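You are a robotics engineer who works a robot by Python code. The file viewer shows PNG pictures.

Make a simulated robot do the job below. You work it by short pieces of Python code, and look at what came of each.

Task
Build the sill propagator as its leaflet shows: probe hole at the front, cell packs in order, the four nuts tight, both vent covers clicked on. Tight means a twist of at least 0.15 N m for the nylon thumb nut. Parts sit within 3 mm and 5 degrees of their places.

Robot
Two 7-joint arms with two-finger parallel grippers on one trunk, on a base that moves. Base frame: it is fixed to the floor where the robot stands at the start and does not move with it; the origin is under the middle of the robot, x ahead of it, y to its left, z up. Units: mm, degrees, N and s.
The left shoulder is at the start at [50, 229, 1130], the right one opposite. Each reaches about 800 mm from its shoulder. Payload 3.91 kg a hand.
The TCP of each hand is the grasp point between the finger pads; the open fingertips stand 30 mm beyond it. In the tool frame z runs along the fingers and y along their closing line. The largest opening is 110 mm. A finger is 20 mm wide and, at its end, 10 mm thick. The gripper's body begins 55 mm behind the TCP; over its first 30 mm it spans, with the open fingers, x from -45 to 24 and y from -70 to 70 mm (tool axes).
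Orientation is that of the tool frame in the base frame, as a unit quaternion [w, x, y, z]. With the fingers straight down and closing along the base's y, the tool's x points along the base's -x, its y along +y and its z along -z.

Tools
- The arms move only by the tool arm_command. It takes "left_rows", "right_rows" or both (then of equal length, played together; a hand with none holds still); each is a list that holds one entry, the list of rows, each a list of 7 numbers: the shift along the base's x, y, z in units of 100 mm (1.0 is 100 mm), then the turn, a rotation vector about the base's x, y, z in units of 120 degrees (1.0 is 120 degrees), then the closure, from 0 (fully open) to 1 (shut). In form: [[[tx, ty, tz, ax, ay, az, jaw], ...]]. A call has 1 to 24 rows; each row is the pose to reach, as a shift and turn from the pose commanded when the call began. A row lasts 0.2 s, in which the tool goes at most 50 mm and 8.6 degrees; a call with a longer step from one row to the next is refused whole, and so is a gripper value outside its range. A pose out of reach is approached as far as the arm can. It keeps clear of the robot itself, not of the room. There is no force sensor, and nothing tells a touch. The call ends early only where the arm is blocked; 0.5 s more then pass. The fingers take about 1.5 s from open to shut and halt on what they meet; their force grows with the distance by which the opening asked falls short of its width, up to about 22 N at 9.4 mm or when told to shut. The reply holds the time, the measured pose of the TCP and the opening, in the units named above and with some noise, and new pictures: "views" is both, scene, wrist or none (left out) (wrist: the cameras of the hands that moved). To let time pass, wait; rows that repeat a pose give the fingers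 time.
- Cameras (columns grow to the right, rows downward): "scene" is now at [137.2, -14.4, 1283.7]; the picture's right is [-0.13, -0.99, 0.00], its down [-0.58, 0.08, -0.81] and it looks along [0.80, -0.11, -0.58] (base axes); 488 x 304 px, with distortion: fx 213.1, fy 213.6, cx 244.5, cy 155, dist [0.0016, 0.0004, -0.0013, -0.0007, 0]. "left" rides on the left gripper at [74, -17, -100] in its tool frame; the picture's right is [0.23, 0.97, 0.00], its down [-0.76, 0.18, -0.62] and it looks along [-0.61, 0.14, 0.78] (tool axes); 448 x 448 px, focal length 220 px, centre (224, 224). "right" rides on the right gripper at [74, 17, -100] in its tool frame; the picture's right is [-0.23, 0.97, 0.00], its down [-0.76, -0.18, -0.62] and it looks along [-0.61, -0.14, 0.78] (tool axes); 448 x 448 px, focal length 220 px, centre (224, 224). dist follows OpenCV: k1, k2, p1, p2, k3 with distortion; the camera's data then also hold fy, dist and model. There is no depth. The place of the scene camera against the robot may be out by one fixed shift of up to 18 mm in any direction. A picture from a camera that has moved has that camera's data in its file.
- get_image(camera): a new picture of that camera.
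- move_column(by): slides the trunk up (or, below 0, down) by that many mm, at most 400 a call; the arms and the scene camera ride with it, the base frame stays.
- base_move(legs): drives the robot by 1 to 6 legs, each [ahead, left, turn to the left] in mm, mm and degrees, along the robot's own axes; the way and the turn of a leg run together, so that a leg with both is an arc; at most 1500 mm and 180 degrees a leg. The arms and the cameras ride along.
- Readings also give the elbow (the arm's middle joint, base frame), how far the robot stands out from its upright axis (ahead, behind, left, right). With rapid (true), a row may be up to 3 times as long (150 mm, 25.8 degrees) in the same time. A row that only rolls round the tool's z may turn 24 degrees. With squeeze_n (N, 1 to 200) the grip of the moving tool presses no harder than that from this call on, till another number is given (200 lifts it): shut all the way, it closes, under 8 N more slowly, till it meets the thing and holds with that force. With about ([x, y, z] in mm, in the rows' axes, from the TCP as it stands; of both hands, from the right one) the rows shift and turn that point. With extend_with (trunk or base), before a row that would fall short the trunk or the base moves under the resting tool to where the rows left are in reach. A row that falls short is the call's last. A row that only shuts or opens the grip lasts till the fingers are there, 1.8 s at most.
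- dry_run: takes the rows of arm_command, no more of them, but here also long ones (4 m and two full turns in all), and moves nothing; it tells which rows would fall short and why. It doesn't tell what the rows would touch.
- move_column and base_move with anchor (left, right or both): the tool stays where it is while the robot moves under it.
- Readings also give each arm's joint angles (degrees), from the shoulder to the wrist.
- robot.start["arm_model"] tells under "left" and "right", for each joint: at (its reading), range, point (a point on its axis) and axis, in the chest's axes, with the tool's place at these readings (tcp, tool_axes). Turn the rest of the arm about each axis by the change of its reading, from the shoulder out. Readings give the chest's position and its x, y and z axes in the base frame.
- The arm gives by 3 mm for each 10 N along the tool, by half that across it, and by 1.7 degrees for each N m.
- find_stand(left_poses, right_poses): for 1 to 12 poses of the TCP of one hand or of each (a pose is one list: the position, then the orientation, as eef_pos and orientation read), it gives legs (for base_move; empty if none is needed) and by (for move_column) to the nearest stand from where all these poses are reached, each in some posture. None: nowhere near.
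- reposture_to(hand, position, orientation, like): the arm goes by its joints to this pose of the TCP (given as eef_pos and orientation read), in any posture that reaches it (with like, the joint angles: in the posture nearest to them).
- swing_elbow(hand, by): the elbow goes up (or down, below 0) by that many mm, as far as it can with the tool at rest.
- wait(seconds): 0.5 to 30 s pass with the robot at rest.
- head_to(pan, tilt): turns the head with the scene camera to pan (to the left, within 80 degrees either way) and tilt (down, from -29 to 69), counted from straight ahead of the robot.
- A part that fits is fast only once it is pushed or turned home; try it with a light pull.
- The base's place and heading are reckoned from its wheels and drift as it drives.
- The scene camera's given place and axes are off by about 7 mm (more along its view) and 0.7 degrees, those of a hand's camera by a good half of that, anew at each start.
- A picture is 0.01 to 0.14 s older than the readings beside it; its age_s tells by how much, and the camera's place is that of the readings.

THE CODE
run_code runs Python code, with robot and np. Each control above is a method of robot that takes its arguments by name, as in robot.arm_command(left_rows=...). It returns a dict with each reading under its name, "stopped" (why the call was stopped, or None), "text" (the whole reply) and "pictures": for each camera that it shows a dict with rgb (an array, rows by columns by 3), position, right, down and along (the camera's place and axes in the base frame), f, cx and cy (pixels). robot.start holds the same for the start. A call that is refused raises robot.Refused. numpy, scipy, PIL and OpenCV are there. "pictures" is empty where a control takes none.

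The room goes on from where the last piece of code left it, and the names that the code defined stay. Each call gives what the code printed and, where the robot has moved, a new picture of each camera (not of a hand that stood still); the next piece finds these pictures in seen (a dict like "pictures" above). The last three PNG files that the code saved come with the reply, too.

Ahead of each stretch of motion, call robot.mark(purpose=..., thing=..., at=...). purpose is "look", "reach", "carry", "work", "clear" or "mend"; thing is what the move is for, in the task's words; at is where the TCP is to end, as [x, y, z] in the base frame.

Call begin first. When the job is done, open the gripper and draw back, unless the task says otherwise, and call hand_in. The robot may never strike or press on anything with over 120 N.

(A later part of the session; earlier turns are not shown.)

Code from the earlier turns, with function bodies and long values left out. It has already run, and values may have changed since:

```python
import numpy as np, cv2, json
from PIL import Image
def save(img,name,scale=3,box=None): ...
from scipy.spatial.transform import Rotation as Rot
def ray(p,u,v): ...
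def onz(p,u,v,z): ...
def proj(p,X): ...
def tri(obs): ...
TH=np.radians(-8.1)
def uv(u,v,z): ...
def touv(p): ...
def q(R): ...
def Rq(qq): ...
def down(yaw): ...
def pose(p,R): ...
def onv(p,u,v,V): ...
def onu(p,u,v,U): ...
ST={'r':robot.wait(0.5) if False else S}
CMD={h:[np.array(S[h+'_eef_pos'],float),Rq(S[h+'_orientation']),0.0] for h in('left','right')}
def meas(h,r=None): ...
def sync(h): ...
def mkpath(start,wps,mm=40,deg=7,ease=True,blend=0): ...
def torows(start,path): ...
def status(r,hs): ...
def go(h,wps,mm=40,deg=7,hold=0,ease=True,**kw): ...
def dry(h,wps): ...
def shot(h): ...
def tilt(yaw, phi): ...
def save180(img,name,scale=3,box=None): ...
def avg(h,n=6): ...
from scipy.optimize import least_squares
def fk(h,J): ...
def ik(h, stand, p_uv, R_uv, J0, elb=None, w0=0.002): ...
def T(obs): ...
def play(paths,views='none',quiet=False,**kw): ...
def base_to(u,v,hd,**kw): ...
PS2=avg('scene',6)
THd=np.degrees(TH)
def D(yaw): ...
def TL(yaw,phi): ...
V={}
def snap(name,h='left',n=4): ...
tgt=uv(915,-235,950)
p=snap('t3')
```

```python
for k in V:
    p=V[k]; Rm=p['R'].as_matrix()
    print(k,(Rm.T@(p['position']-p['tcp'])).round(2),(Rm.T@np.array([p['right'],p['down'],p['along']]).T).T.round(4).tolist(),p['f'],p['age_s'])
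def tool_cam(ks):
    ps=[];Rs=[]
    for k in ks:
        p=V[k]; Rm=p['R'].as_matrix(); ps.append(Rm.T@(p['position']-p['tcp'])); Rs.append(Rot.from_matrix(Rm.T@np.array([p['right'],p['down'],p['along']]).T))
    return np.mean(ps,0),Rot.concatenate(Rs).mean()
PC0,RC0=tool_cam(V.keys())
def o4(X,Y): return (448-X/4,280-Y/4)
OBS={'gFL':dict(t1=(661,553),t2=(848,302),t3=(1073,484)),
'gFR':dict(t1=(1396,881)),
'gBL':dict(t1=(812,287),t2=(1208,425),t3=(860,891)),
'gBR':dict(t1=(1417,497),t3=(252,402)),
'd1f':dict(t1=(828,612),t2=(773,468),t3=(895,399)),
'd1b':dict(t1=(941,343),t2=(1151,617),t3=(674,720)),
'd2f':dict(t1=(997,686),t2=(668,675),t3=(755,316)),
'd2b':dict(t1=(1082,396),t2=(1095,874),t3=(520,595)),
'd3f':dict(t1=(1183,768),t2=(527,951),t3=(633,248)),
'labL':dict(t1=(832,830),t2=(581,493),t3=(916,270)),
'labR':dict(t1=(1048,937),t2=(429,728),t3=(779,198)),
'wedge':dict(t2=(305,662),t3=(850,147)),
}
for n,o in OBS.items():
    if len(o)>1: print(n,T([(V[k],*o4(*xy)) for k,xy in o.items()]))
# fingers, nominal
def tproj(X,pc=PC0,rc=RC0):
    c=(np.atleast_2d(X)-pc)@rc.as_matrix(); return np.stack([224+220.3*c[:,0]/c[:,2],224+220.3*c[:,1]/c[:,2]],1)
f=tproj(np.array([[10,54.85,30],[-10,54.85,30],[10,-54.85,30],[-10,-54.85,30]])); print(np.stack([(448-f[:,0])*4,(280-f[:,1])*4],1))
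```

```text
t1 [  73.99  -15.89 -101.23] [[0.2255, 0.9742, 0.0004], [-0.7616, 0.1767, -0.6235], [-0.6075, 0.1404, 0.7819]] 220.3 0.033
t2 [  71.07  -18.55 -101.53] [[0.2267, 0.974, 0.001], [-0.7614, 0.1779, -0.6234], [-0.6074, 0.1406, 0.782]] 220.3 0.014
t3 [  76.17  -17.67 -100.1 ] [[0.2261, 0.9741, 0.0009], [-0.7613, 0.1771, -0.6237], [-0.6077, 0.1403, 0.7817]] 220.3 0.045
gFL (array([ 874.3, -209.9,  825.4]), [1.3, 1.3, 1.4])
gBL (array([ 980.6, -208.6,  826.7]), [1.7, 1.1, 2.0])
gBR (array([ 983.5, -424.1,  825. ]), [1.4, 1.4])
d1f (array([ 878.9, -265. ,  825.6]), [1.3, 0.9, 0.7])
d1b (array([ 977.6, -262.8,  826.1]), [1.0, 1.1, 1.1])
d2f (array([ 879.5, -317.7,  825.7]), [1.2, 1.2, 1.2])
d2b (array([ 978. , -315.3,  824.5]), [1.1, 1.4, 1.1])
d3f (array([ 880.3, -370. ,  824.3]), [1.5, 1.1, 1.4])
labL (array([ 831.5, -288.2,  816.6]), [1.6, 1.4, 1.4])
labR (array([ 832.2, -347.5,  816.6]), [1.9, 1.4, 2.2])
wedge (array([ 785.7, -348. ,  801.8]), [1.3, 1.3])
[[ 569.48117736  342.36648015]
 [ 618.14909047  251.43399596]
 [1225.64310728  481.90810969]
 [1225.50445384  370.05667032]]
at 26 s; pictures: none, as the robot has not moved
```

```python
x=robot.get_image(camera='left'); print(x['text']); print({k:v for k,v in x['pictures']['left'].items() if k!='rgb'})
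rr=ST['r']; print(rr['text'])
def fkw(h,J,r):
    p,R,pts=fk(h,J); A=np.array(r['chest axes']).T
    return A@p+np.array(r['chest position']),A@R
for k in V:
    p=V[k]; pf,Rf=fkw('left',p['J'],rr)
    camt=p['position']-p['R'].apply([74,-17,-100])
    print(k,'cmd',touv(p['cmd'][0]).round(1),'read',touv(p['tcp']).round(1),'fromcam',touv(camt).round(1),'fk',touv(pf).round(1))
print(seen['left']['position'])
```

```text
taken
{'position': array([ 942.3, -334. , 1060.6]), 'right': array([ 4.246e-01, -9.054e-01, -9.000e-04]), 'down': array([-0.7075, -0.3323,  0.6237]), 'along': array([-0.565 , -0.2642, -0.7817]), 'f': 220.3, 'cx': 224.0, 'cy': 224.0, 'age_s': 0.045}
t: 26.4
left_eef_pos: [871.5, -367.2, 960.5]
left_orientation: [0.0, 0.994, 0.105, 0.0]
left_width: 109.7
left_joint angles: [119.6, 78.8, -121.4, 77.9, -84.2, 89.0, 78.2]
left_elbow: [729.2, -99.5, 1153.7]
right_eef_pos: [24.1, -566.0, 1069.5]
right_orientation: [0.001, 0.731, 0.683, -0.001]
right_width: 109.8
right_joint angles: [-27.3, 105.0, 52.8, 130.9, -63.6, 99.0, -101.7]
right_elbow: [-254.8, -469.7, 1205.2]
left joints allow a turn about the tool's z of: [250.0, -90.0]
trunk travel left (down, up): [-347.0, 156.0]
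robot x, y, heading: [194.0, -183.5, -68.9]
stands out: [492.0, 295.0, 664.0, 592.0]
chest position: [195.0, -180.8, 1124.4]
chest axes: [[0.3656, -0.9308, 0.0], [0.9308, 0.3656, 0.0], [0.0, -0.0001, 1.0]]
head pan, tilt: [62.0, 35.9]
t1 cmd [ 890. -285. 1000.] read [ 889.8 -285.2 1000.2] fromcam [ 889.6 -284.1 1001.4] fk [ 889.7 -285.3  998.5]
t2 cmd [ 915. -270.  945.] read [ 915.1 -271.4  944. ] fromcam [ 916.1 -268.2  945.5] fk [ 915.5 -269.6  941.9]
t3 cmd [ 915. -240.  960.] read [ 914.5 -240.7  960.5] fromcam [ 916.4 -239.4  960.6] fk [ 915.6 -240.   959.9]
[ 942.3 -334.  1060.6]
at 26 s; pictures: none, as the robot has not moved
```

```python
from scipy.ndimage import map_coordinates, gaussian_filter
RUV=Rot.from_euler('z',THd,degrees=True)   # table axes -> base axes
PC0=np.array([74,-17,-100.])
CAL=np.zeros(6)
def tpose(p,src='mix'):
    # tool pose in table axes
    pr,Rr=p['tcp'],p['R']; pc,Rc=p['cmd'][0],p['cmd'][1]
    if src=='cmd': P,R=pc,Rc
    elif src=='read': P,R=pr,Rr
    elif src=='cam':
        R=Rot.from_matrix(np.array([p['right'],p['down'],p['along']]).T)*RC0.inv(); P=p['position']-R.apply(PC0)
    else: P=(pr+pc)/2; R=Rot.concatenate([Rr,Rc]).mean()
    return touv(P),RUV.inv()*R
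def cam(p,cal=None,d=None,src='mix'):
    cal=CAL if cal is None else cal
    P,R=tpose(p,src)
    if d is None: d=p.get('d')
    if d is not None: P=P+d[:3]; R=Rot.from_rotvec(np.radians(d[3:]))*R
    M=(R*Rot.from_rotvec(np.radians(cal[3:]))*RC0).as_matrix()
    return dict(position=P+R.apply(PC0+cal[:3]),right=M[:,0],down=M[:,1],along=M[:,2],f=220.3,cx=224.,cy=224.)
def tcam(cal=None):
    cal=CAL if cal is None else cal
    M=(Rot.from_rotvec(np.radians(cal[3:]))*RC0).as_matrix()
    return dict(position=PC0+cal[:3],right=M[:,0],down=M[:,1],along=M[:,2],f=220.3,cx=224.,cy=224.)
def handmask(p):
    im=p['rgb'].astype(int); m=np.zeros((448,448),np.uint8)
    cv2.fillPoly(m,[np.array([[0,222],[50,228],[448,285],[448,448],[0,448]])],1)
    w=p['w']/2; tc=tcam()
    for s in(1,-1):
        X=np.array([[x,s*(w+y),z] for x,y,z in[(11,0,31),(-11,0,31),(11,10,31),(-11,10,31),(11,14,10),(-11,14,10),(13,0,-45),(-13,0,-45),(13,26,-45),(-13,26,-45),(13,19,3),(-13,19,3)]])
        cv2.fillConvexPoly(m,cv2.convexHull(proj(tc,X).astype(np.int32)),1)
    return cv2.dilate(m,np.ones((5,5),np.uint8))>0
def edge_pts(ch,c,segs,mask=None,search=2.5,step=2.5,minmag=4,trim=2.0):
    out=[]
    ts=np.arange(-search-1,search+1.01,0.25)
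    for i,sg in enumerate(segs):
        A,B,Q=sg[:3]   # Q: a 3D point on the brighter side, or None
        a,b=proj(c,[A,B]); L=np.linalg.norm(b-a)
        if L<2*trim+0.5: continue
        t=(b-a)/L; n=np.array([-t[1],t[0]])
        sgn=0 if Q is None else np.sign((proj(c,[Q])[0]-a)@n)
        if len(sg)>3: sgn*=sg[3]
        for s in np.linspace(trim,L-trim,max(1,int((L-2*trim)/step)+1)):
            m=a+s*t
            if not(4<m[0]<444 and 4<m[1]<444): continue
            if mask is not None and mask[int(m[1]),int(m[0])]: continue
            P=m[None,None]+ts[None,:,None]*n+np.array([-1,0,1.])[:,None,None]*t
            pr=map_coordinates(ch,[P[...,1]-.5,P[...,0]-.5],order=1,mode='nearest').mean(0)
            g=pr[4:]-pr[:-4]; tt=ts[2:-2]
            g=g*sgn if sgn else np.abs(g)
            k=np.argmax(g[2:-2])+2
            if g[k]<minmag or k<=2 or k>=len(g)-3: continue
            lo,hi=max(k-4,0),min(k+5,len(g)); w=np.clip(g[lo:hi]-0.5*g[k],0,None)
            out.append((i,*(m+n*(w@tt[lo:hi])/w.sum())))
    return np.array(out).reshape(-1,3)
def edge_res(c,segs,E):
    if len(E)==0: return np.zeros(0)
    A=proj(c,[s[0] for s in segs]);B=proj(c,[s[1] for s in segs]); i=E[:,0].astype(int)
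    t=B[i]-A[i]; t/=np.linalg.norm(t,axis=1)[:,None]; d=E[:,1:]-A[i]
    return d[:,1]*t[:,0]-d[:,0]*t[:,1]
def place(c,yaw):
    R=Rot.from_euler('z',yaw,degrees=True).as_matrix(); c=np.array(c,float)
    return lambda *x: c+R@np.array(x,float)
def gridsegs(x):
    u0,v0,z,yaw,Li,wr,pitch,wd=x; F=place([u0,v0,z],yaw); S_=[]
    for k in range(5):
        b=(k-2)*pitch
        for s in(1,-1): S_.append((F(-Li+1,b+s*wd/2,0),F(Li-1,b+s*wd/2,0),F(0,b,0)))
    for s in(1,-1):
        S_.append((F(s*(Li+wr),-2*pitch,0),F(s*(Li+wr),2*pitch,0),F(0,0,0)))
        for k in range(4): S_.append((F(s*Li,(k-2)*pitch+wd,0),F(s*Li,(k-1)*pitch-wd,0),F(s*(Li+wr),0,0)))
    return S_
def show(p,name,segs=(),pts=(),scale=4,box=(0,0,448,280),c=None,gamma=1.0,E=None):
    c=c or cam(p); img=p['rgb'][box[1]:box[3],box[0]:box[2]][::-1,::-1]
    if gamma!=1: img=(255*(img/255.)**gamma).astype(np.uint8)
    im=cv2.resize(np.ascontiguousarray(img),None,fx=scale,fy=scale,interpolation=cv2.INTER_CUBIC)
    f=lambda q:(int(round(((box[2]-q[0])*scale-.5)*16)),int(round(((box[3]-q[1])*scale-.5)*16)))
    for s in segs:
        a,b=proj(c,[s[0],s[1]]); 
        if max(np.abs(a).max(),np.abs(b).max())<5000: cv2.line(im,f(a),f(b),(255,0,255),1,cv2.LINE_AA,4)
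    for X in pts: cv2.circle(im,f(proj(c,[X])[0]),40,(255,0,0),-1,cv2.LINE_AA,4)
    if E is not None:
        for e in E: cv2.circle(im,f(e[1:]),24,(255,255,0),-1,cv2.LINE_AA,4)
    Image.fromarray(im).save(name)
ks=['t1','t2','t3']
# rough fit on the picked points first
names=[n for n in OBS if len(OBS[n])>1]
def f0(x,src):
    e=[]
    for i,n in enumerate(names):
        for k,xy in OBS[n].items(): e+=list(proj(cam(V[k],x[:6],None,src),x[6+3*i:9+3*i])[0]-o4(*xy))
    return np.r_[e,x[:3]/3*0.3,x[3:6]/0.4*0.3]
X0=np.r_[np.zeros(6),np.concatenate([T([(V[k],*o4(*xy)) for k,xy in OBS[n].items()])[0] for n in names])]
for src in('cmd','read','cam','mix'):
    s=least_squares(f0,X0,args=(src,)); print(src,s.x[:6].round(2),np.sqrt(np.mean(s.fun[:-6]**2)).round(3),s.x[6:9].round(1))
CAL=s.x[:6].copy(); print(dict(zip(names,s.x[6:].reshape(-1,3).round(1).tolist())))
```

```text
cmd [-4.54 -0.83  0.   -0.24  0.65 -1.31] 0.332 [ 872.6 -212.9  828. ]
read [-7.88  0.99  0.16  0.24  1.34 -1.41] 0.452 [ 872.1 -214.   827.2]
cam [ 0.38  1.91 -0.03 -0.1  -0.01  0.53] 0.232 [ 874.5 -210.1  826.6]
mix [-6.27  0.08  0.05 -0.01  1.   -1.36] 0.378 [ 872.4 -213.5  827.8]
{'gFL': [872.4, -213.5, 827.8], 'gBL': [976.1, -209.6, 828.0], 'gBR': [984.0, -418.8, 829.5], 'd1f': [878.2, -267.3, 828.6], 'd1b': [974.5, -263.0, 828.9], 'd2f': [880.2, -318.7, 828.9], 'd2b': [976.3, -314.3, 827.9], 'd3f': [882.1, -369.9, 827.9], 'labL': [832.4, -291.0, 819.1], 'labR': [834.7, -349.3, 819.5], 'wedge': [786.3, -352.5, 800.4]}
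at 26 s; pictures: none, as the robot has not moved
```

```python
CAL=np.array([0.38,1.91,0,-0.1,0,0.53])
def fsegs(w=54.85,a=10,zt=30):
    S_=[]
    for s in(1,-1):
        for x in(a,-a): S_.append((np.array([x,s*w,zt]),np.array([x,s*w,-30]),None))
        S_.append((np.array([a,s*w,zt]),np.array([-a,s*w,zt]),None))
    return S_
p=dict(V['t1']); p['rgb']=np.mean([V[k]['rgb'] for k in ks],0).astype(np.uint8)
show(V['t2'],'l0.png',fsegs(),c=tcam(),scale=12,box=(280,185,390,285),gamma=0.7)
show(V['t3'],'l1.png',fsegs(),c=tcam(),scale=12,box=(40,145,150,245),gamma=0.7)
```

```text
at 26 s; pictures: l0.png, l1.png
```

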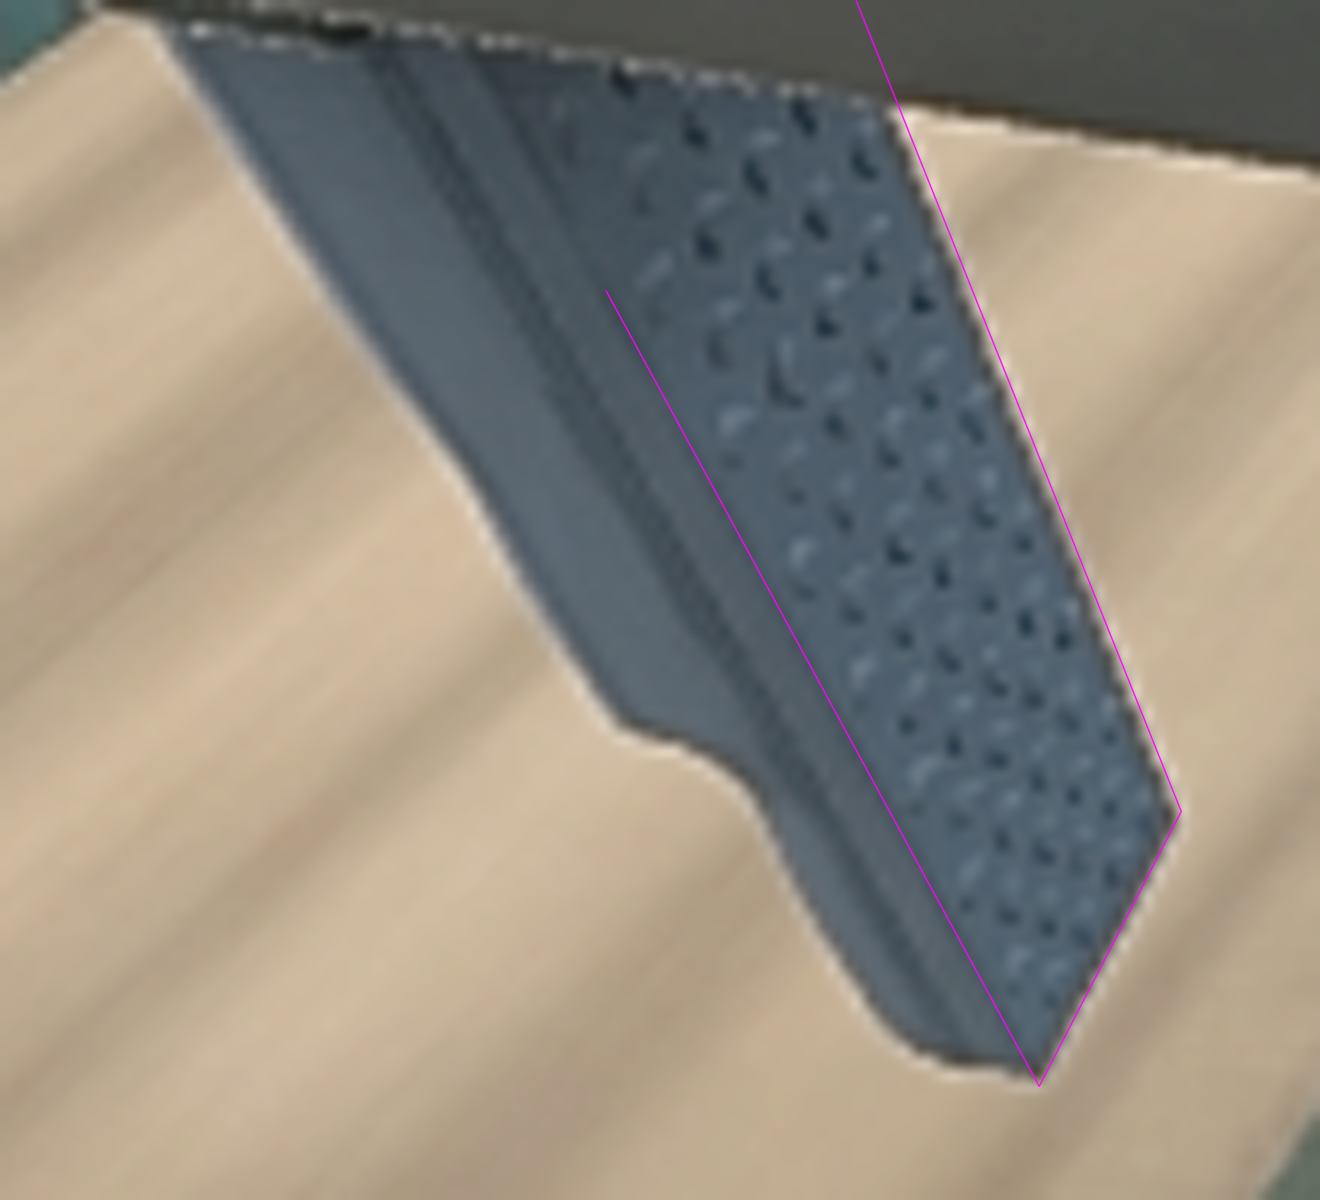

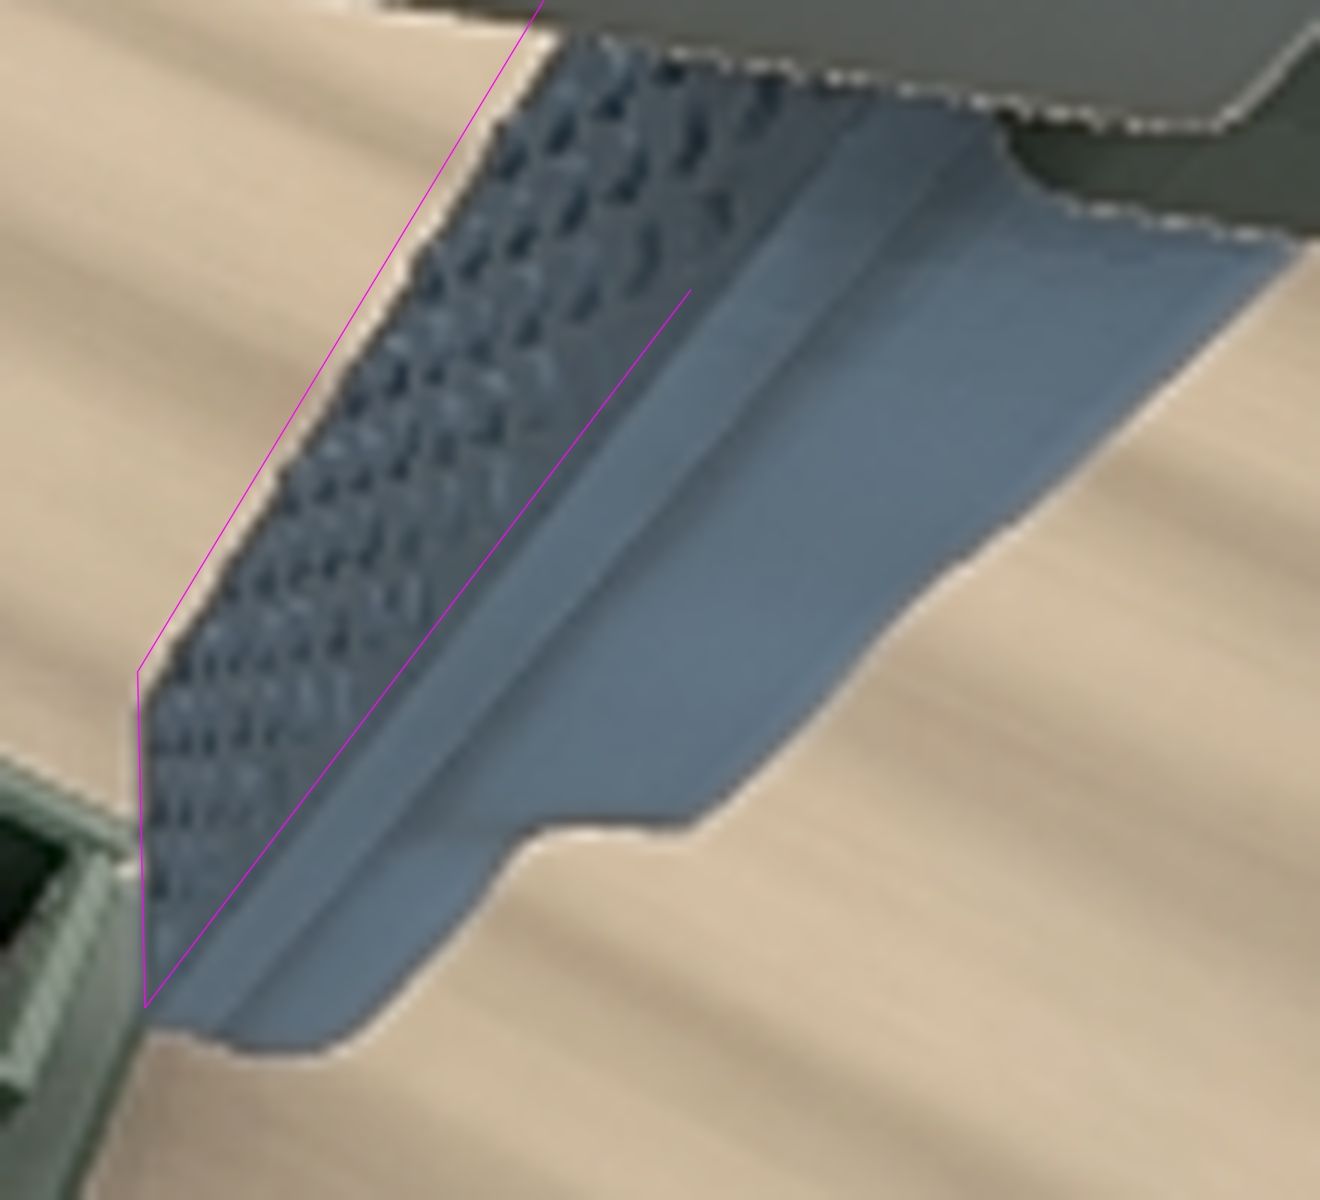

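```python
gray=lambda p:p['rgb'].astype(float).mean(2)
FP=dict(V['t1']); FP['rgb']=np.mean([V[k]['rgb'] for k in ks],0)
def fsegs2(w=54.85,a=10,zt=30):
    S_=[]
    for s in(1,-1):
        S_.append((np.array([-a,s*w,zt-1]),np.array([-a,s*w,-8]),np.array([-a-5,s*w,0])))
        S_.append((np.array([a,s*w,zt]),np.array([-a,s*w,zt]),np.array([0,s*w,zt+5])))
        S_.append((np.array([a,s*w,zt-2]),np.array([a,s*w,-35]),np.array([a,s*(w+2),0])))
    return S_
EF=edge_pts(FP['rgb'].mean(2),tcam(),fsegs2(),None,search=2.2,step=1.5,minmag=2)
print(np.bincount(EF[:,0].astype(int)))
def ff(x): return np.r_[edge_res(tcam(x[:6]),fsegs2(*x[6:9]),EF),x[:3]/3*.3,x[3:6]/.4*.3,(x[6:9]-[54.85,10,30])/np.array([.3,.5,.5])*.3]
s=least_squares(ff,np.r_[CAL,54.85,10,30],loss='soft_l1',f_scale=.3); print(s.x.round(2),np.std(s.fun[:-9]))
show(FP|dict(rgb=FP['rgb'].astype(np.uint8)),'l0.png',fsegs2(*s.x[6:9]),c=tcam(s.x[:6]),scale=5,box=(40,145,390,285),E=EF)
G=np.array([928.8,-316.9,826.5,0.7,49.5,4,52.7,5.5]); CAL=s.x[:6].copy()
green=lambda p:p['rgb'][...,1].astype(float)
DV={k:np.zeros(6) for k in ks}
for it,srch in enumerate((4,2.5,1.5,1.5)):
    EG={k:edge_pts(green(V[k]),cam(V[k],CAL,DV[k],'cam'),gridsegs(G),handmask(V[k]),search=srch) for k in ks}
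    def fj(x):
        e=[edge_res(tcam(x[:6]),fsegs2(*x[6:9]),EF)*0.5,x[:3]/3*.3,x[3:6]/.4*.3,(x[6:9]-[54.85,10,30])/np.array([.3,.5,.5])*.3]
        sg=gridsegs(x[9:17])
        for i,k in enumerate(ks):
            d=x[17+6*i:23+6*i]; e+=[edge_res(cam(V[k],x[:6],d,'cam'),sg,EG[k])*0.5,d[:3]/.7*.3,d[3:]/.1*.3]
        return np.concatenate(e)
    s=least_squares(fj,np.r_[CAL,54.85,10,30,G,np.concatenate([DV[k] for k in ks])],loss='soft_l1',f_scale=.3)
    CAL=s.x[:6].copy();G=s.x[9:17].copy()
    for i,k in enumerate(ks): DV[k]=s.x[17+6*i:23+6*i].copy()
print('CAL',CAL.round(2),s.x[6:9].round(2),'G',G.round(2))
for k in ks:
    c=cam(V[k],CAL,DV[k],'cam'); P,R=tpose(V[k],'cam'); R=Rot.from_rotvec(np.radians(DV[k][3:]))*R
    print(k,DV[k].round(2),len(EG[k]),np.std(edge_res(c,gridsegs(G),EG[k])).round(3),'true-cmd',(P+DV[k][:3]-tpose(V[k],'cmd')[0]).round(1),np.degrees((R*tpose(V[k],'cmd')[1].inv()).as_rotvec()).round(2),'true-read',(P+DV[k][:3]-tpose(V[k],'read')[0]).round(1))
show(V['t3'],'l1.png',gridsegs(G),c=cam(V['t3'],CAL,DV['t3'],'cam'))
```

```text
[24 15 53 18 16 42]
[-8.800e-01  1.870e+00 -2.300e-01  5.000e-02  2.000e-01  1.200e-01
  5.488e+01  9.600e+00  3.001e+01] 0.1405914145673068
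CAL [-0.89  1.9  -0.41  0.06  0.25  0.12] [54.93  9.61 30.01] G [ 9.2825e+02 -3.1662e+02  8.2539e+02  7.4000e-01  5.0030e+01  3.7000e+00
  5.2400e+01  5.6500e+00]
t1 [ 0.18 -0.16 -0.94  0.    0.01 -0.01] 505 0.105 true-cmd [-0.2  0.7  0.5] [0.13 0.04 0.01] true-read [0.  0.9 0.3]
t2 [-0.08 -0.25  0.2   0.02  0.   -0.  ] 572 0.109 true-cmd [1.  1.5 0.7] [ 0.08  0.08 -0.09] true-read [0.9 2.9 1.7]
t3 [-0.1   0.47  0.44  0.05 -0.02  0.01] 516 0.116 true-cmd [1.2 1.1 1.1] [ 0.05 -0.01  0.16] true-read [1.7 1.9 0.6]
at 26 s; pictures: l0.png, l1.png
```

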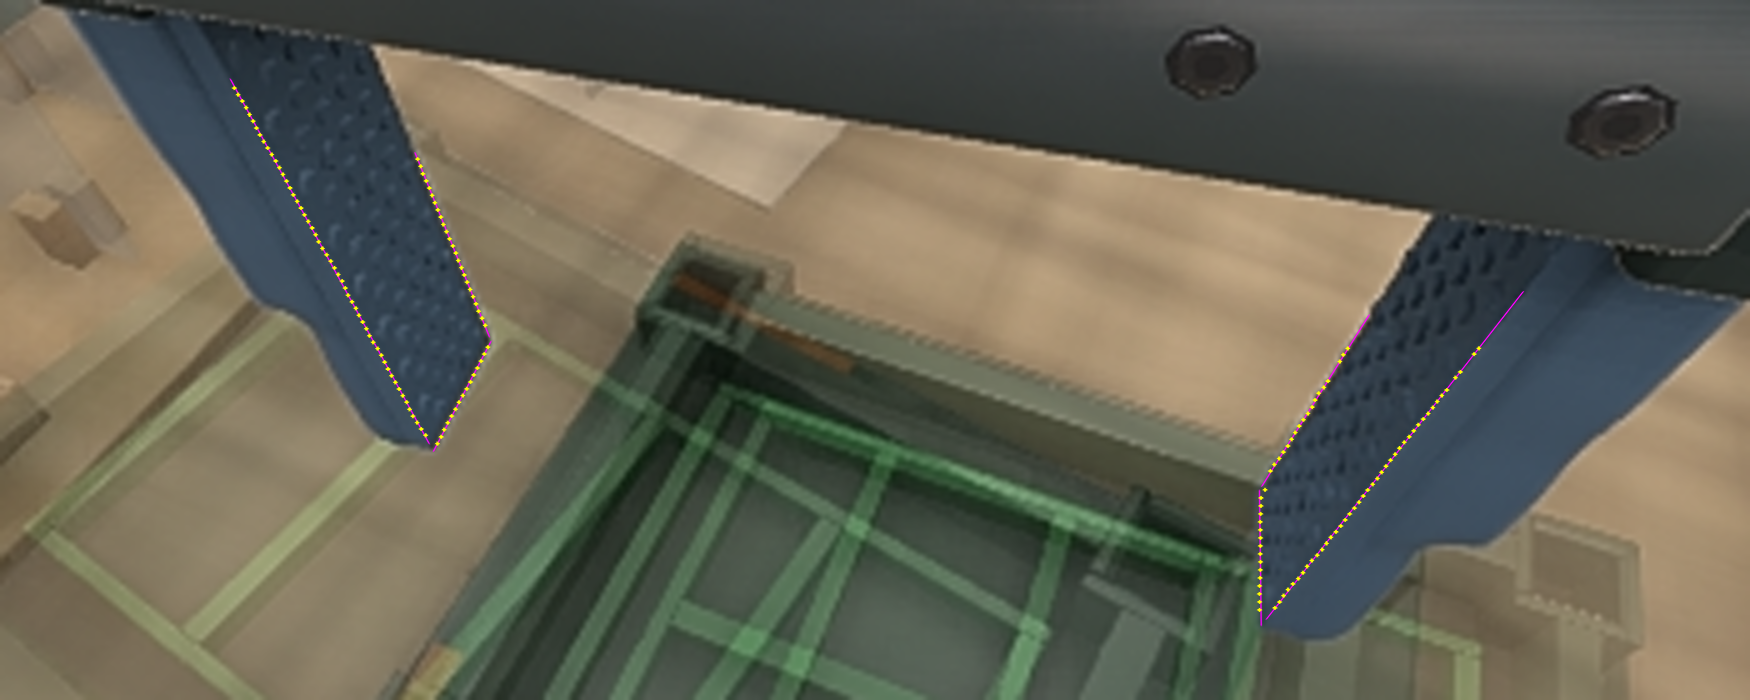

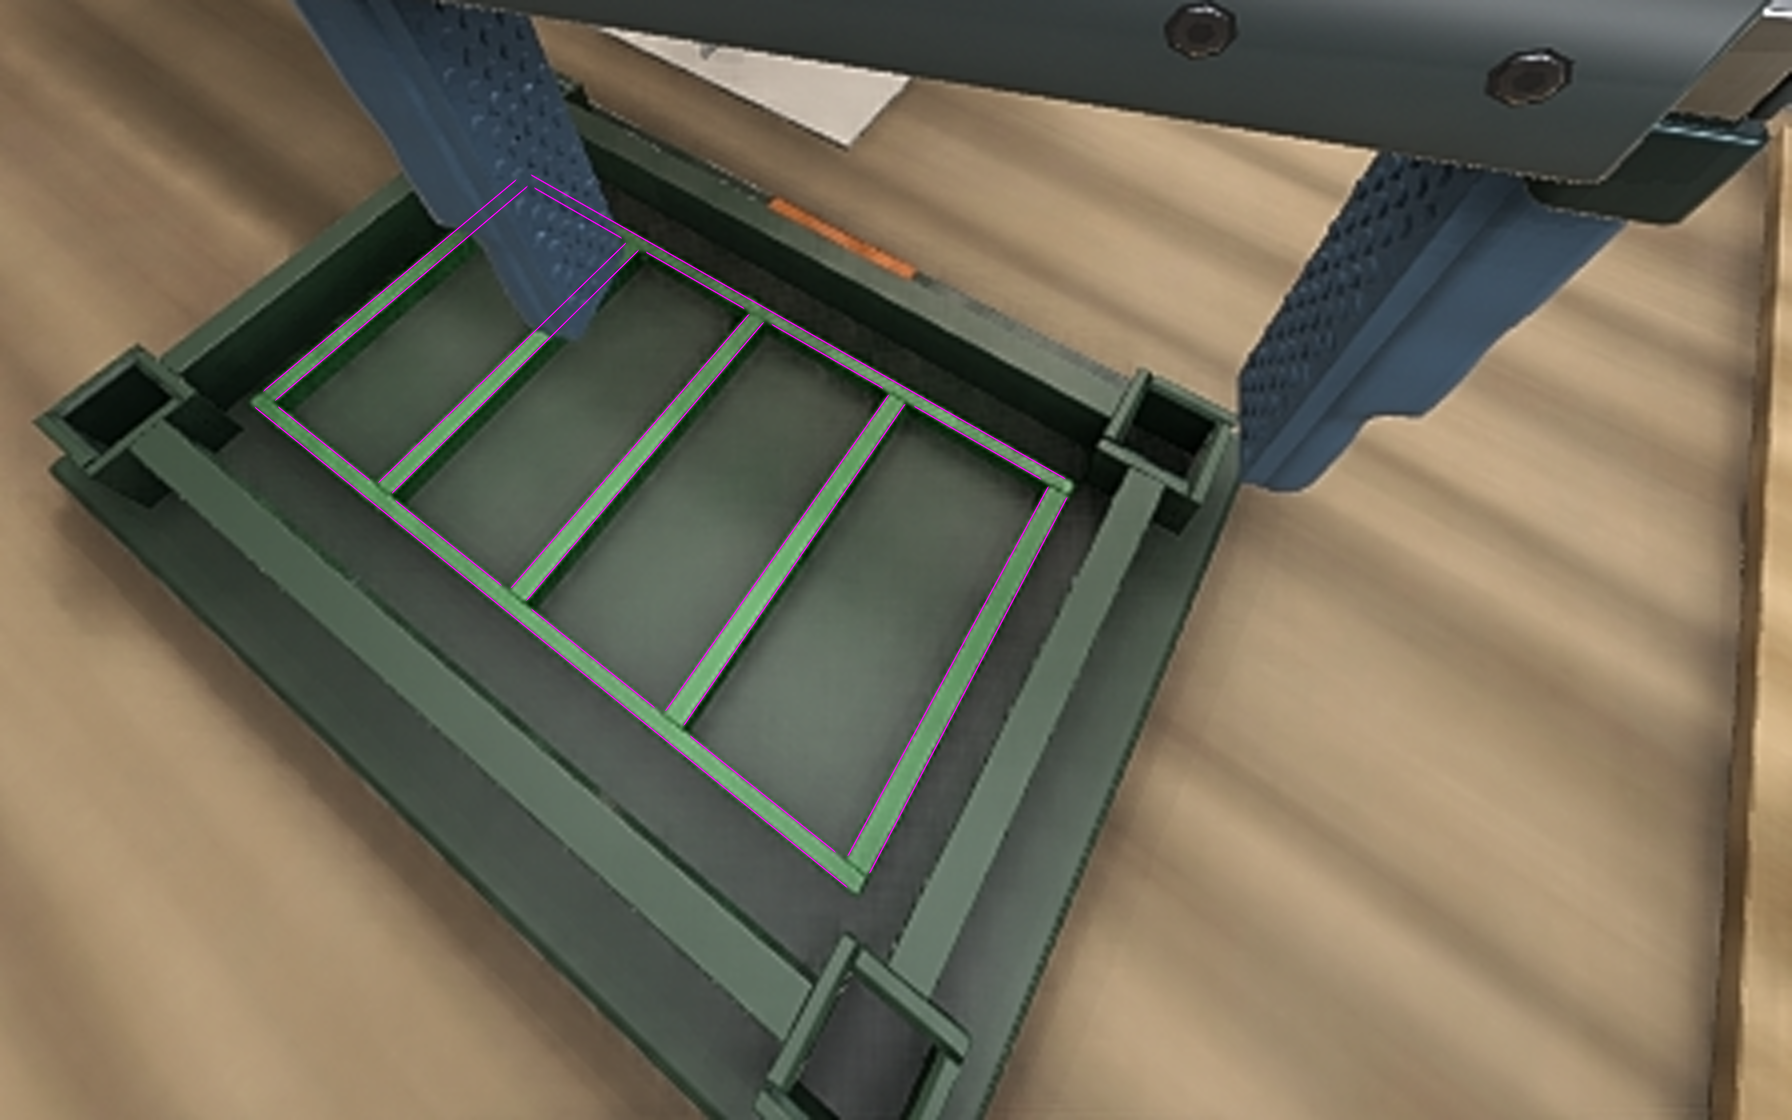

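```python
for k in ks: V[k]['d']=DV[k]; V[k]['src']='cam'
CMD['left'][0]=CMD['left'][0]+uv(0.7,1.1,0.8)
def tpose(p,src=None):
    src=src or p.get('src','mix')
    pr,Rr=p['tcp'],p['R']; pc,Rc=p['cmd'][0],p['cmd'][1]
    Rk=Rot.from_matrix(np.array([p['right'],p['down'],p['along']]).T)*RC0.inv(); Pk=p['position']-Rk.apply(PC0)
    if src=='cmd': P,R=pc,Rc
    elif src=='read': P,R=pr,Rr
    elif src=='cam': P,R=Pk,Rk
    else: P=0.5*Pk+0.35*pc+0.15*pr; R=Rk
    return touv(P),RUV.inv()*R
def cam(p,cal=None,d=None,src=None):
    cal=CAL if cal is None else cal
    P,R=tpose(p,src)
    if d is None: d=p.get('d')
    if d is not None: P=P+d[:3]; R=Rot.from_rotvec(np.radians(d[3:]))*R
    M=(R*Rot.from_rotvec(np.radians(cal[3:]))*RC0).as_matrix()
    return dict(position=P+R.apply(PC0+cal[:3]),right=M[:,0],down=M[:,1],along=M[:,2],f=220.3,cx=224.,cy=224.)
def T4(**o): return tri([(cam(V[k]),*o4(*xy)) for k,xy in o.items()])
def totray(X,G_=None):
    G_=G if G_ is None else G_
    return (Rot.from_euler('z',-G_[3],degrees=True).apply(np.array(X)-[G_[0],G_[1],0])).round(1)
for n,o in dict(FL_fl=dict(t1=(487,611),t2=(786,168),t3=(1236,413)),FL_bl=dict(t1=(552,520),t2=(865,194),t3=(1198,500)),FL_br=dict(t1=(633,557),t2=(822,259),t3=(1100,444)),FL_fr=dict(t1=(570,657),t2=(742,232),t3=(1142,370)),
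   BR_br=dict(t1=(1544,414),t3=(36,421)),BR_fr=dict(t1=(1547,495),t3=(139,347)),BR_fl=dict(t1=(1446,465),t3=(191,390)),
   BL_fr=dict(t1=(808,246),t3=(849,936)),BL_fl=dict(t1=(745,226),t3=(968,1048)),
   labL=dict(t1=(832,830),t2=(581,493),t3=(916,270)),wedge=dict(t2=(305,662),t3=(850,147))).items():
    X,e=T4(**o); print(n,X,totray(X),e)
show(V['t1'],'l0.png',scale=20,box=(280,105,335,160),gamma=0.6)
show(V['t3'],'l1.png',scale=16,box=(195,0,270,60),gamma=0.6)
show(V['t2'],'l2.png',scale=20,box=(220,195,275,245),gamma=0.6)
```

```text
FL_fl [ 838.7 -180.5  840.9] [-87.8 137.3 840.9] [0.6, 1.2, 0.8]
FL_bl [ 866.7 -180.6  840.3] [-59.8 136.8 840.3] [0.1, 0.3, 0.3]
FL_br [ 866.4 -208.6  841. ] [-60.4 108.8 841. ] [0.8, 0.5, 0.5]
FL_fr [ 838.1 -207.4  838.4] [-88.7 110.4 838.4] [0.4, 0.6, 0.3]
BR_br [1018.3 -452.9  840.9] [  88.3 -137.4  840.9] [0.6, 0.6]
BR_fr [ 990.4 -453.8  839.5] [  60.4 -138.   839.5] [0.5, 0.5]
BR_fl [ 989.3 -425.9  840.2] [  59.6 -110.1  840.2] [0.7, 0.7]
BL_fr [ 986.7 -205.8  841.8] [ 59.9 110.  841.8] [0.3, 0.3]
BL_fl [ 988.  -178.2  838.5] [ 61.5 137.6 838.5] [0.3, 0.3]
labL [ 831.1 -288.2  817.2] [-96.8  29.7 817.2] [0.4, 0.4, 0.2]
wedge [ 784.9 -348.4  801.6] [-143.8  -29.9  801.6] [0.3, 0.3]
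at 26 s; pictures: l0.png, l1.png, l2.png
```

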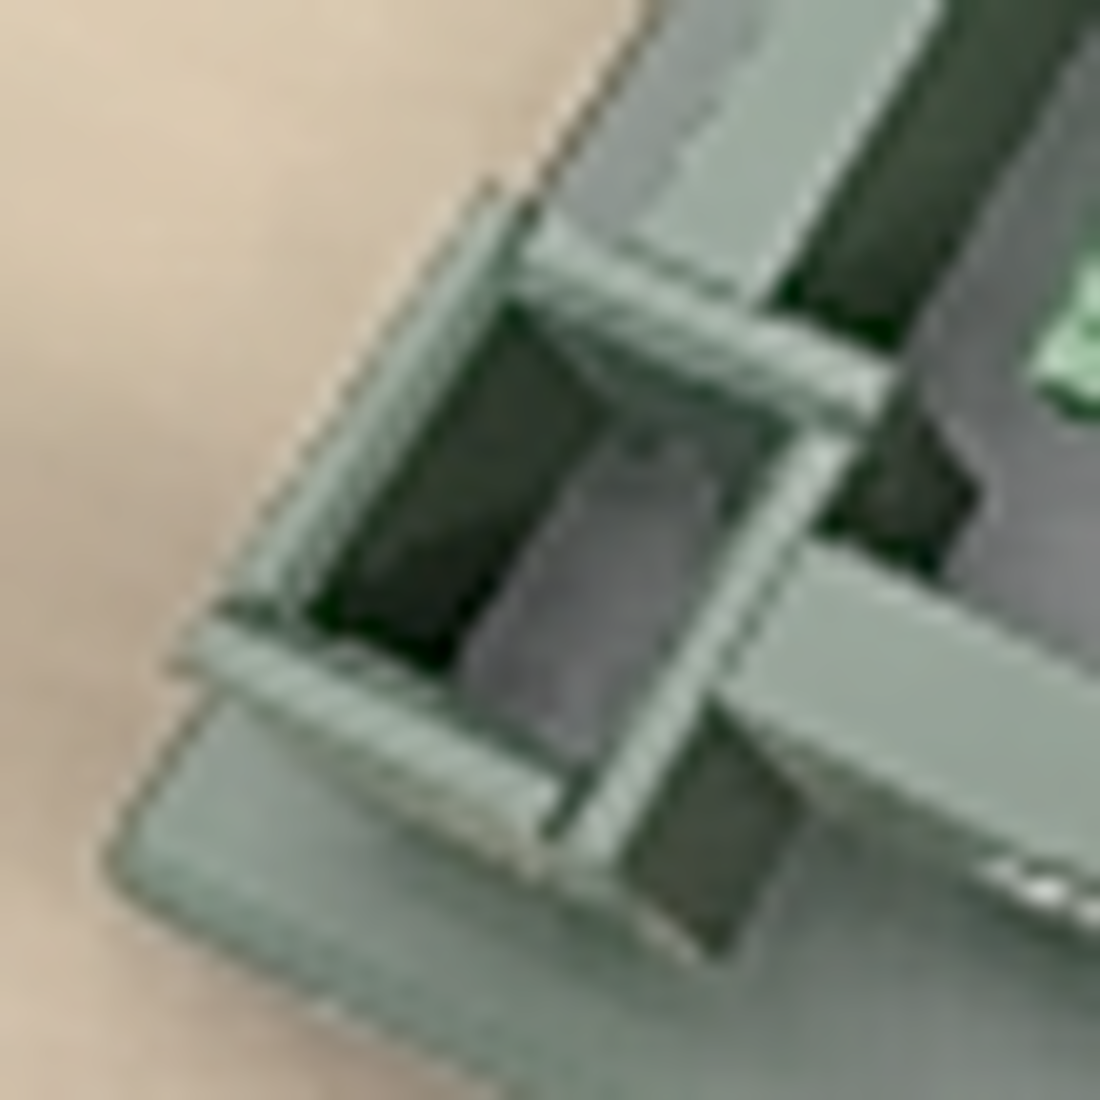

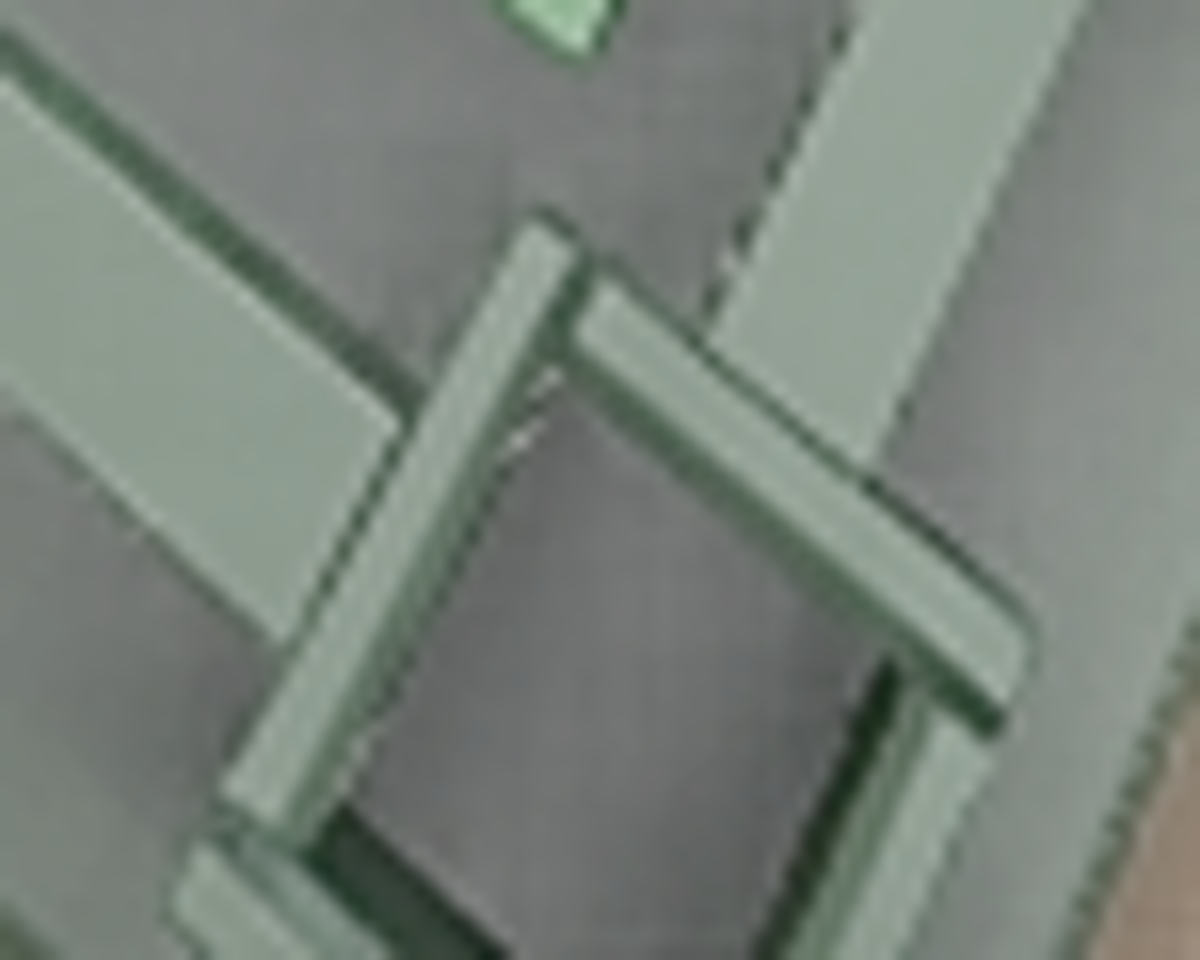

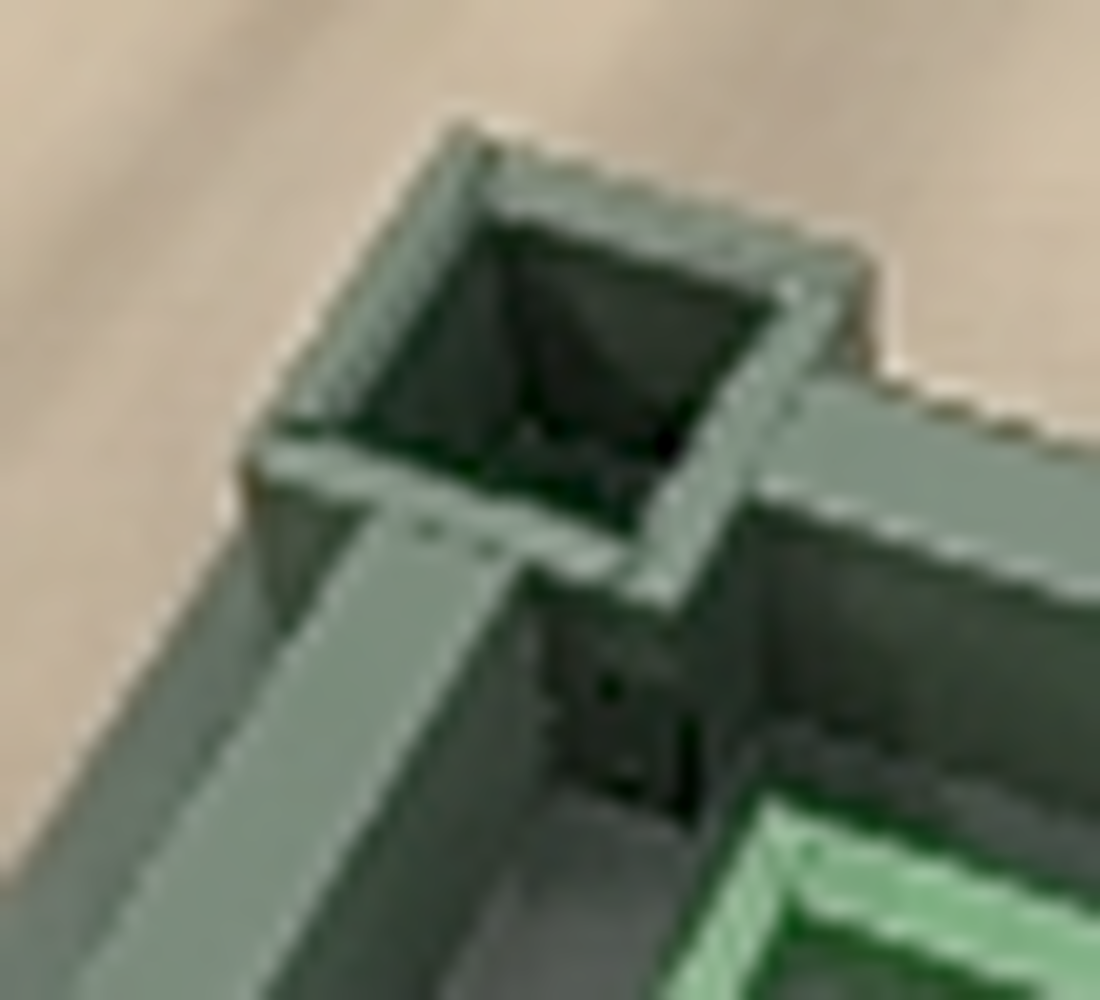

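```python
dry('left',[(uv(820,-110,1020),D(190)),(uv(740,40,1000),D(180)),(uv(690,110,940),D(180)),(uv(690,110,860),D(180))])
tgt=uv(740,40,1000)
robot.mark(purpose="reach",thing="terracotta cell pack",at=list(map(float,uv(690,110,865))))
r=go('left',[(uv(820,-110,1010),D(190)),(tgt,D(180))])
p=snap('p1'); show(p,'l0.png')
```

```text
left hand would fall short: row 4, 5 (row 4: joint 2, 6 at its end (1 is at the shoulder); short by 38.0 mm and 1.0 degrees; another posture of the arm reaches the last pose; with extend_with the robot looks for a place from which the rows are in reach)
left t 28.9 uv [736.4  37.9 999. ] err [-3.6 -2.1 -1. ] rot err [-0.12 -0.11 -0.04] w 109.7 J [88.5, 142.4, -77.1, 123.2, -82.4, 99.2, 42.0] elbow [ 504.  223. 1137.]
at 29 s; pictures: scene, left, l0.png
```

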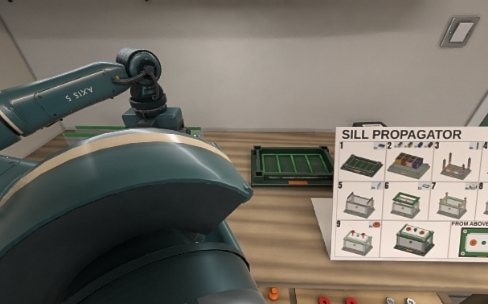

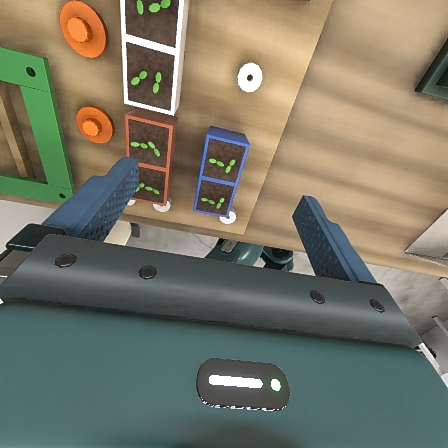

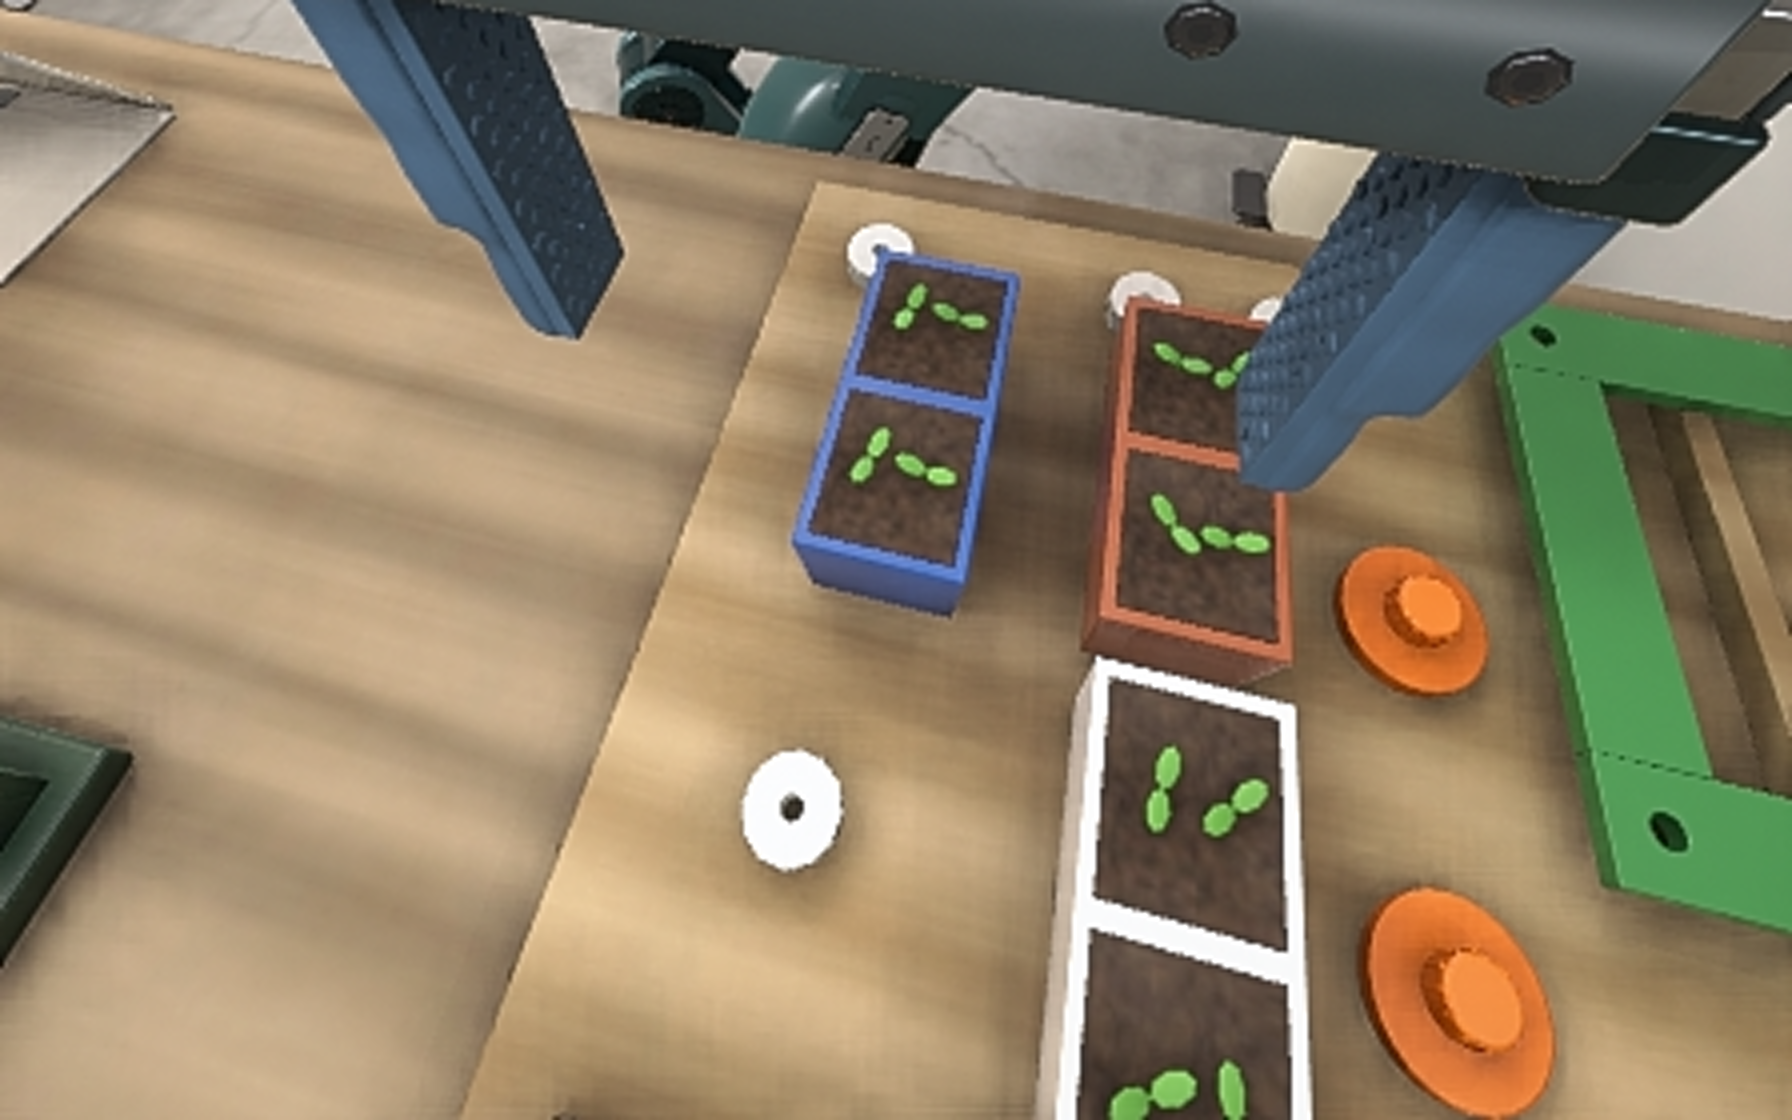

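```python
print(r['text'])
p=V['p1']; p['src']='cam'; print(tpose(p,'cam')[0],tpose(p,'read')[0])
c=cam(p)
def Z4(k,X,Y,z): return onz(cam(V[k]),*o4(X,Y),z).round(1)
for z in(850,855,860):
    a=[Z4('p1',*xy,z) for xy in[(878,252),(1019,274),(965,581),(794,541)]]; print(z,a,np.linalg.norm(a[1]-a[0]),np.linalg.norm(a[2]-a[1]))
for z in(805,808): print([Z4('p1',*xy,z) for xy in[(812,582),(951,615)]])
print('tray corner',Z4('p1',132,755,817),totray(Z4('p1',132,755,817)),totray(Z4('t1',473,653,817)))
print('terra',[Z4('p1',*xy,855) for xy in[(1128,297),(1100,615),(1292,660)]],'white',[Z4('p1',*xy,855) for xy in[(1097,657),(1296,706)]])
print('table edge',Z4('p1',600,113,801),Z4('p1',1300,237,801),Z4('p1',0,13,801))
```

```text
t: 28.9
left_eef_pos: [734.4, -66.2, 999.0]
left_orientation: [0.001, 0.998, -0.071, 0.001]
left_width: 109.7
left_joint angles: [88.5, 142.4, -77.1, 123.2, -82.4, 99.2, 42.0]
left_elbow: [530.6, 149.9, 1137.3]
right_eef_pos: [24.1, -566.0, 1069.4]
right_orientation: [0.001, 0.731, 0.683, -0.001]
right_width: 109.8
right_joint angles: [-27.6, 104.8, 52.6, 131.2, -64.1, 98.6, -101.6]
right_elbow: [-255.2, -471.1, 1207.6]
left joints allow a turn about the tool's z of: [210.0, -130.0]
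trunk travel left (down, up): [-347.0, 156.0]
robot x, y, heading: [194.0, -183.5, -68.9]
stands out: [344.0, 295.0, 643.0, 592.0]
chest position: [193.5, -181.0, 1127.4]
chest axes: [[0.3656, -0.9308, 0.0], [0.9308, 0.3656, 0.0], [0.0, 0.0, 1.0]]
head pan, tilt: [62.0, 35.9]
[ 737.7029535    38.86248936 1000.44884748] [736.40103578  37.93829859 999.        ]
850 [array([631.3,   5.7, 850. ]), array([629.5,  55.7, 850. ]), array([735.2,  55.8, 850. ]), array([735.3,   6.8, 850. ])] 50.03238950919694 105.70004730367914
855 [array([634.9,   6.7, 855. ]), array([633.2,  55.6, 855. ]), array([736.7,  55.8, 855. ]), array([736.8,   7.7, 855. ])] 48.92954117912817 103.50019323653459
860 [array([638.5,   7.6, 860. ]), array([636.8,  55.6, 860. ]), array([738.2,  55.7, 860. ]), array([738.3,   8.7, 860. ])] 48.03009473236546 101.4000493096528
[array([733.1,   7.8, 805. ]), array([732.9,  53.6, 805. ])]
[array([733.9,   8.3, 808. ]), array([733.6,  53.6, 808. ])]
tray corner [ 823.6 -161.7  817. ] [-102.6  156.3  817. ] [-97.7 146.1 817. ]
terra [array([634.3,  92.4, 855. ]), array([737.2,  91.9, 855. ]), array([737. , 140.6, 855. ])] white [array([747.6,  92.1, 855. ]), array([747.7, 141.1, 855. ])]
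table edge [ 545.3 -154.4  801. ] [547.9 170.4 801. ] [ 547.1 -501.5  801. ]
at 29 s; pictures: none, as the robot has not moved
```

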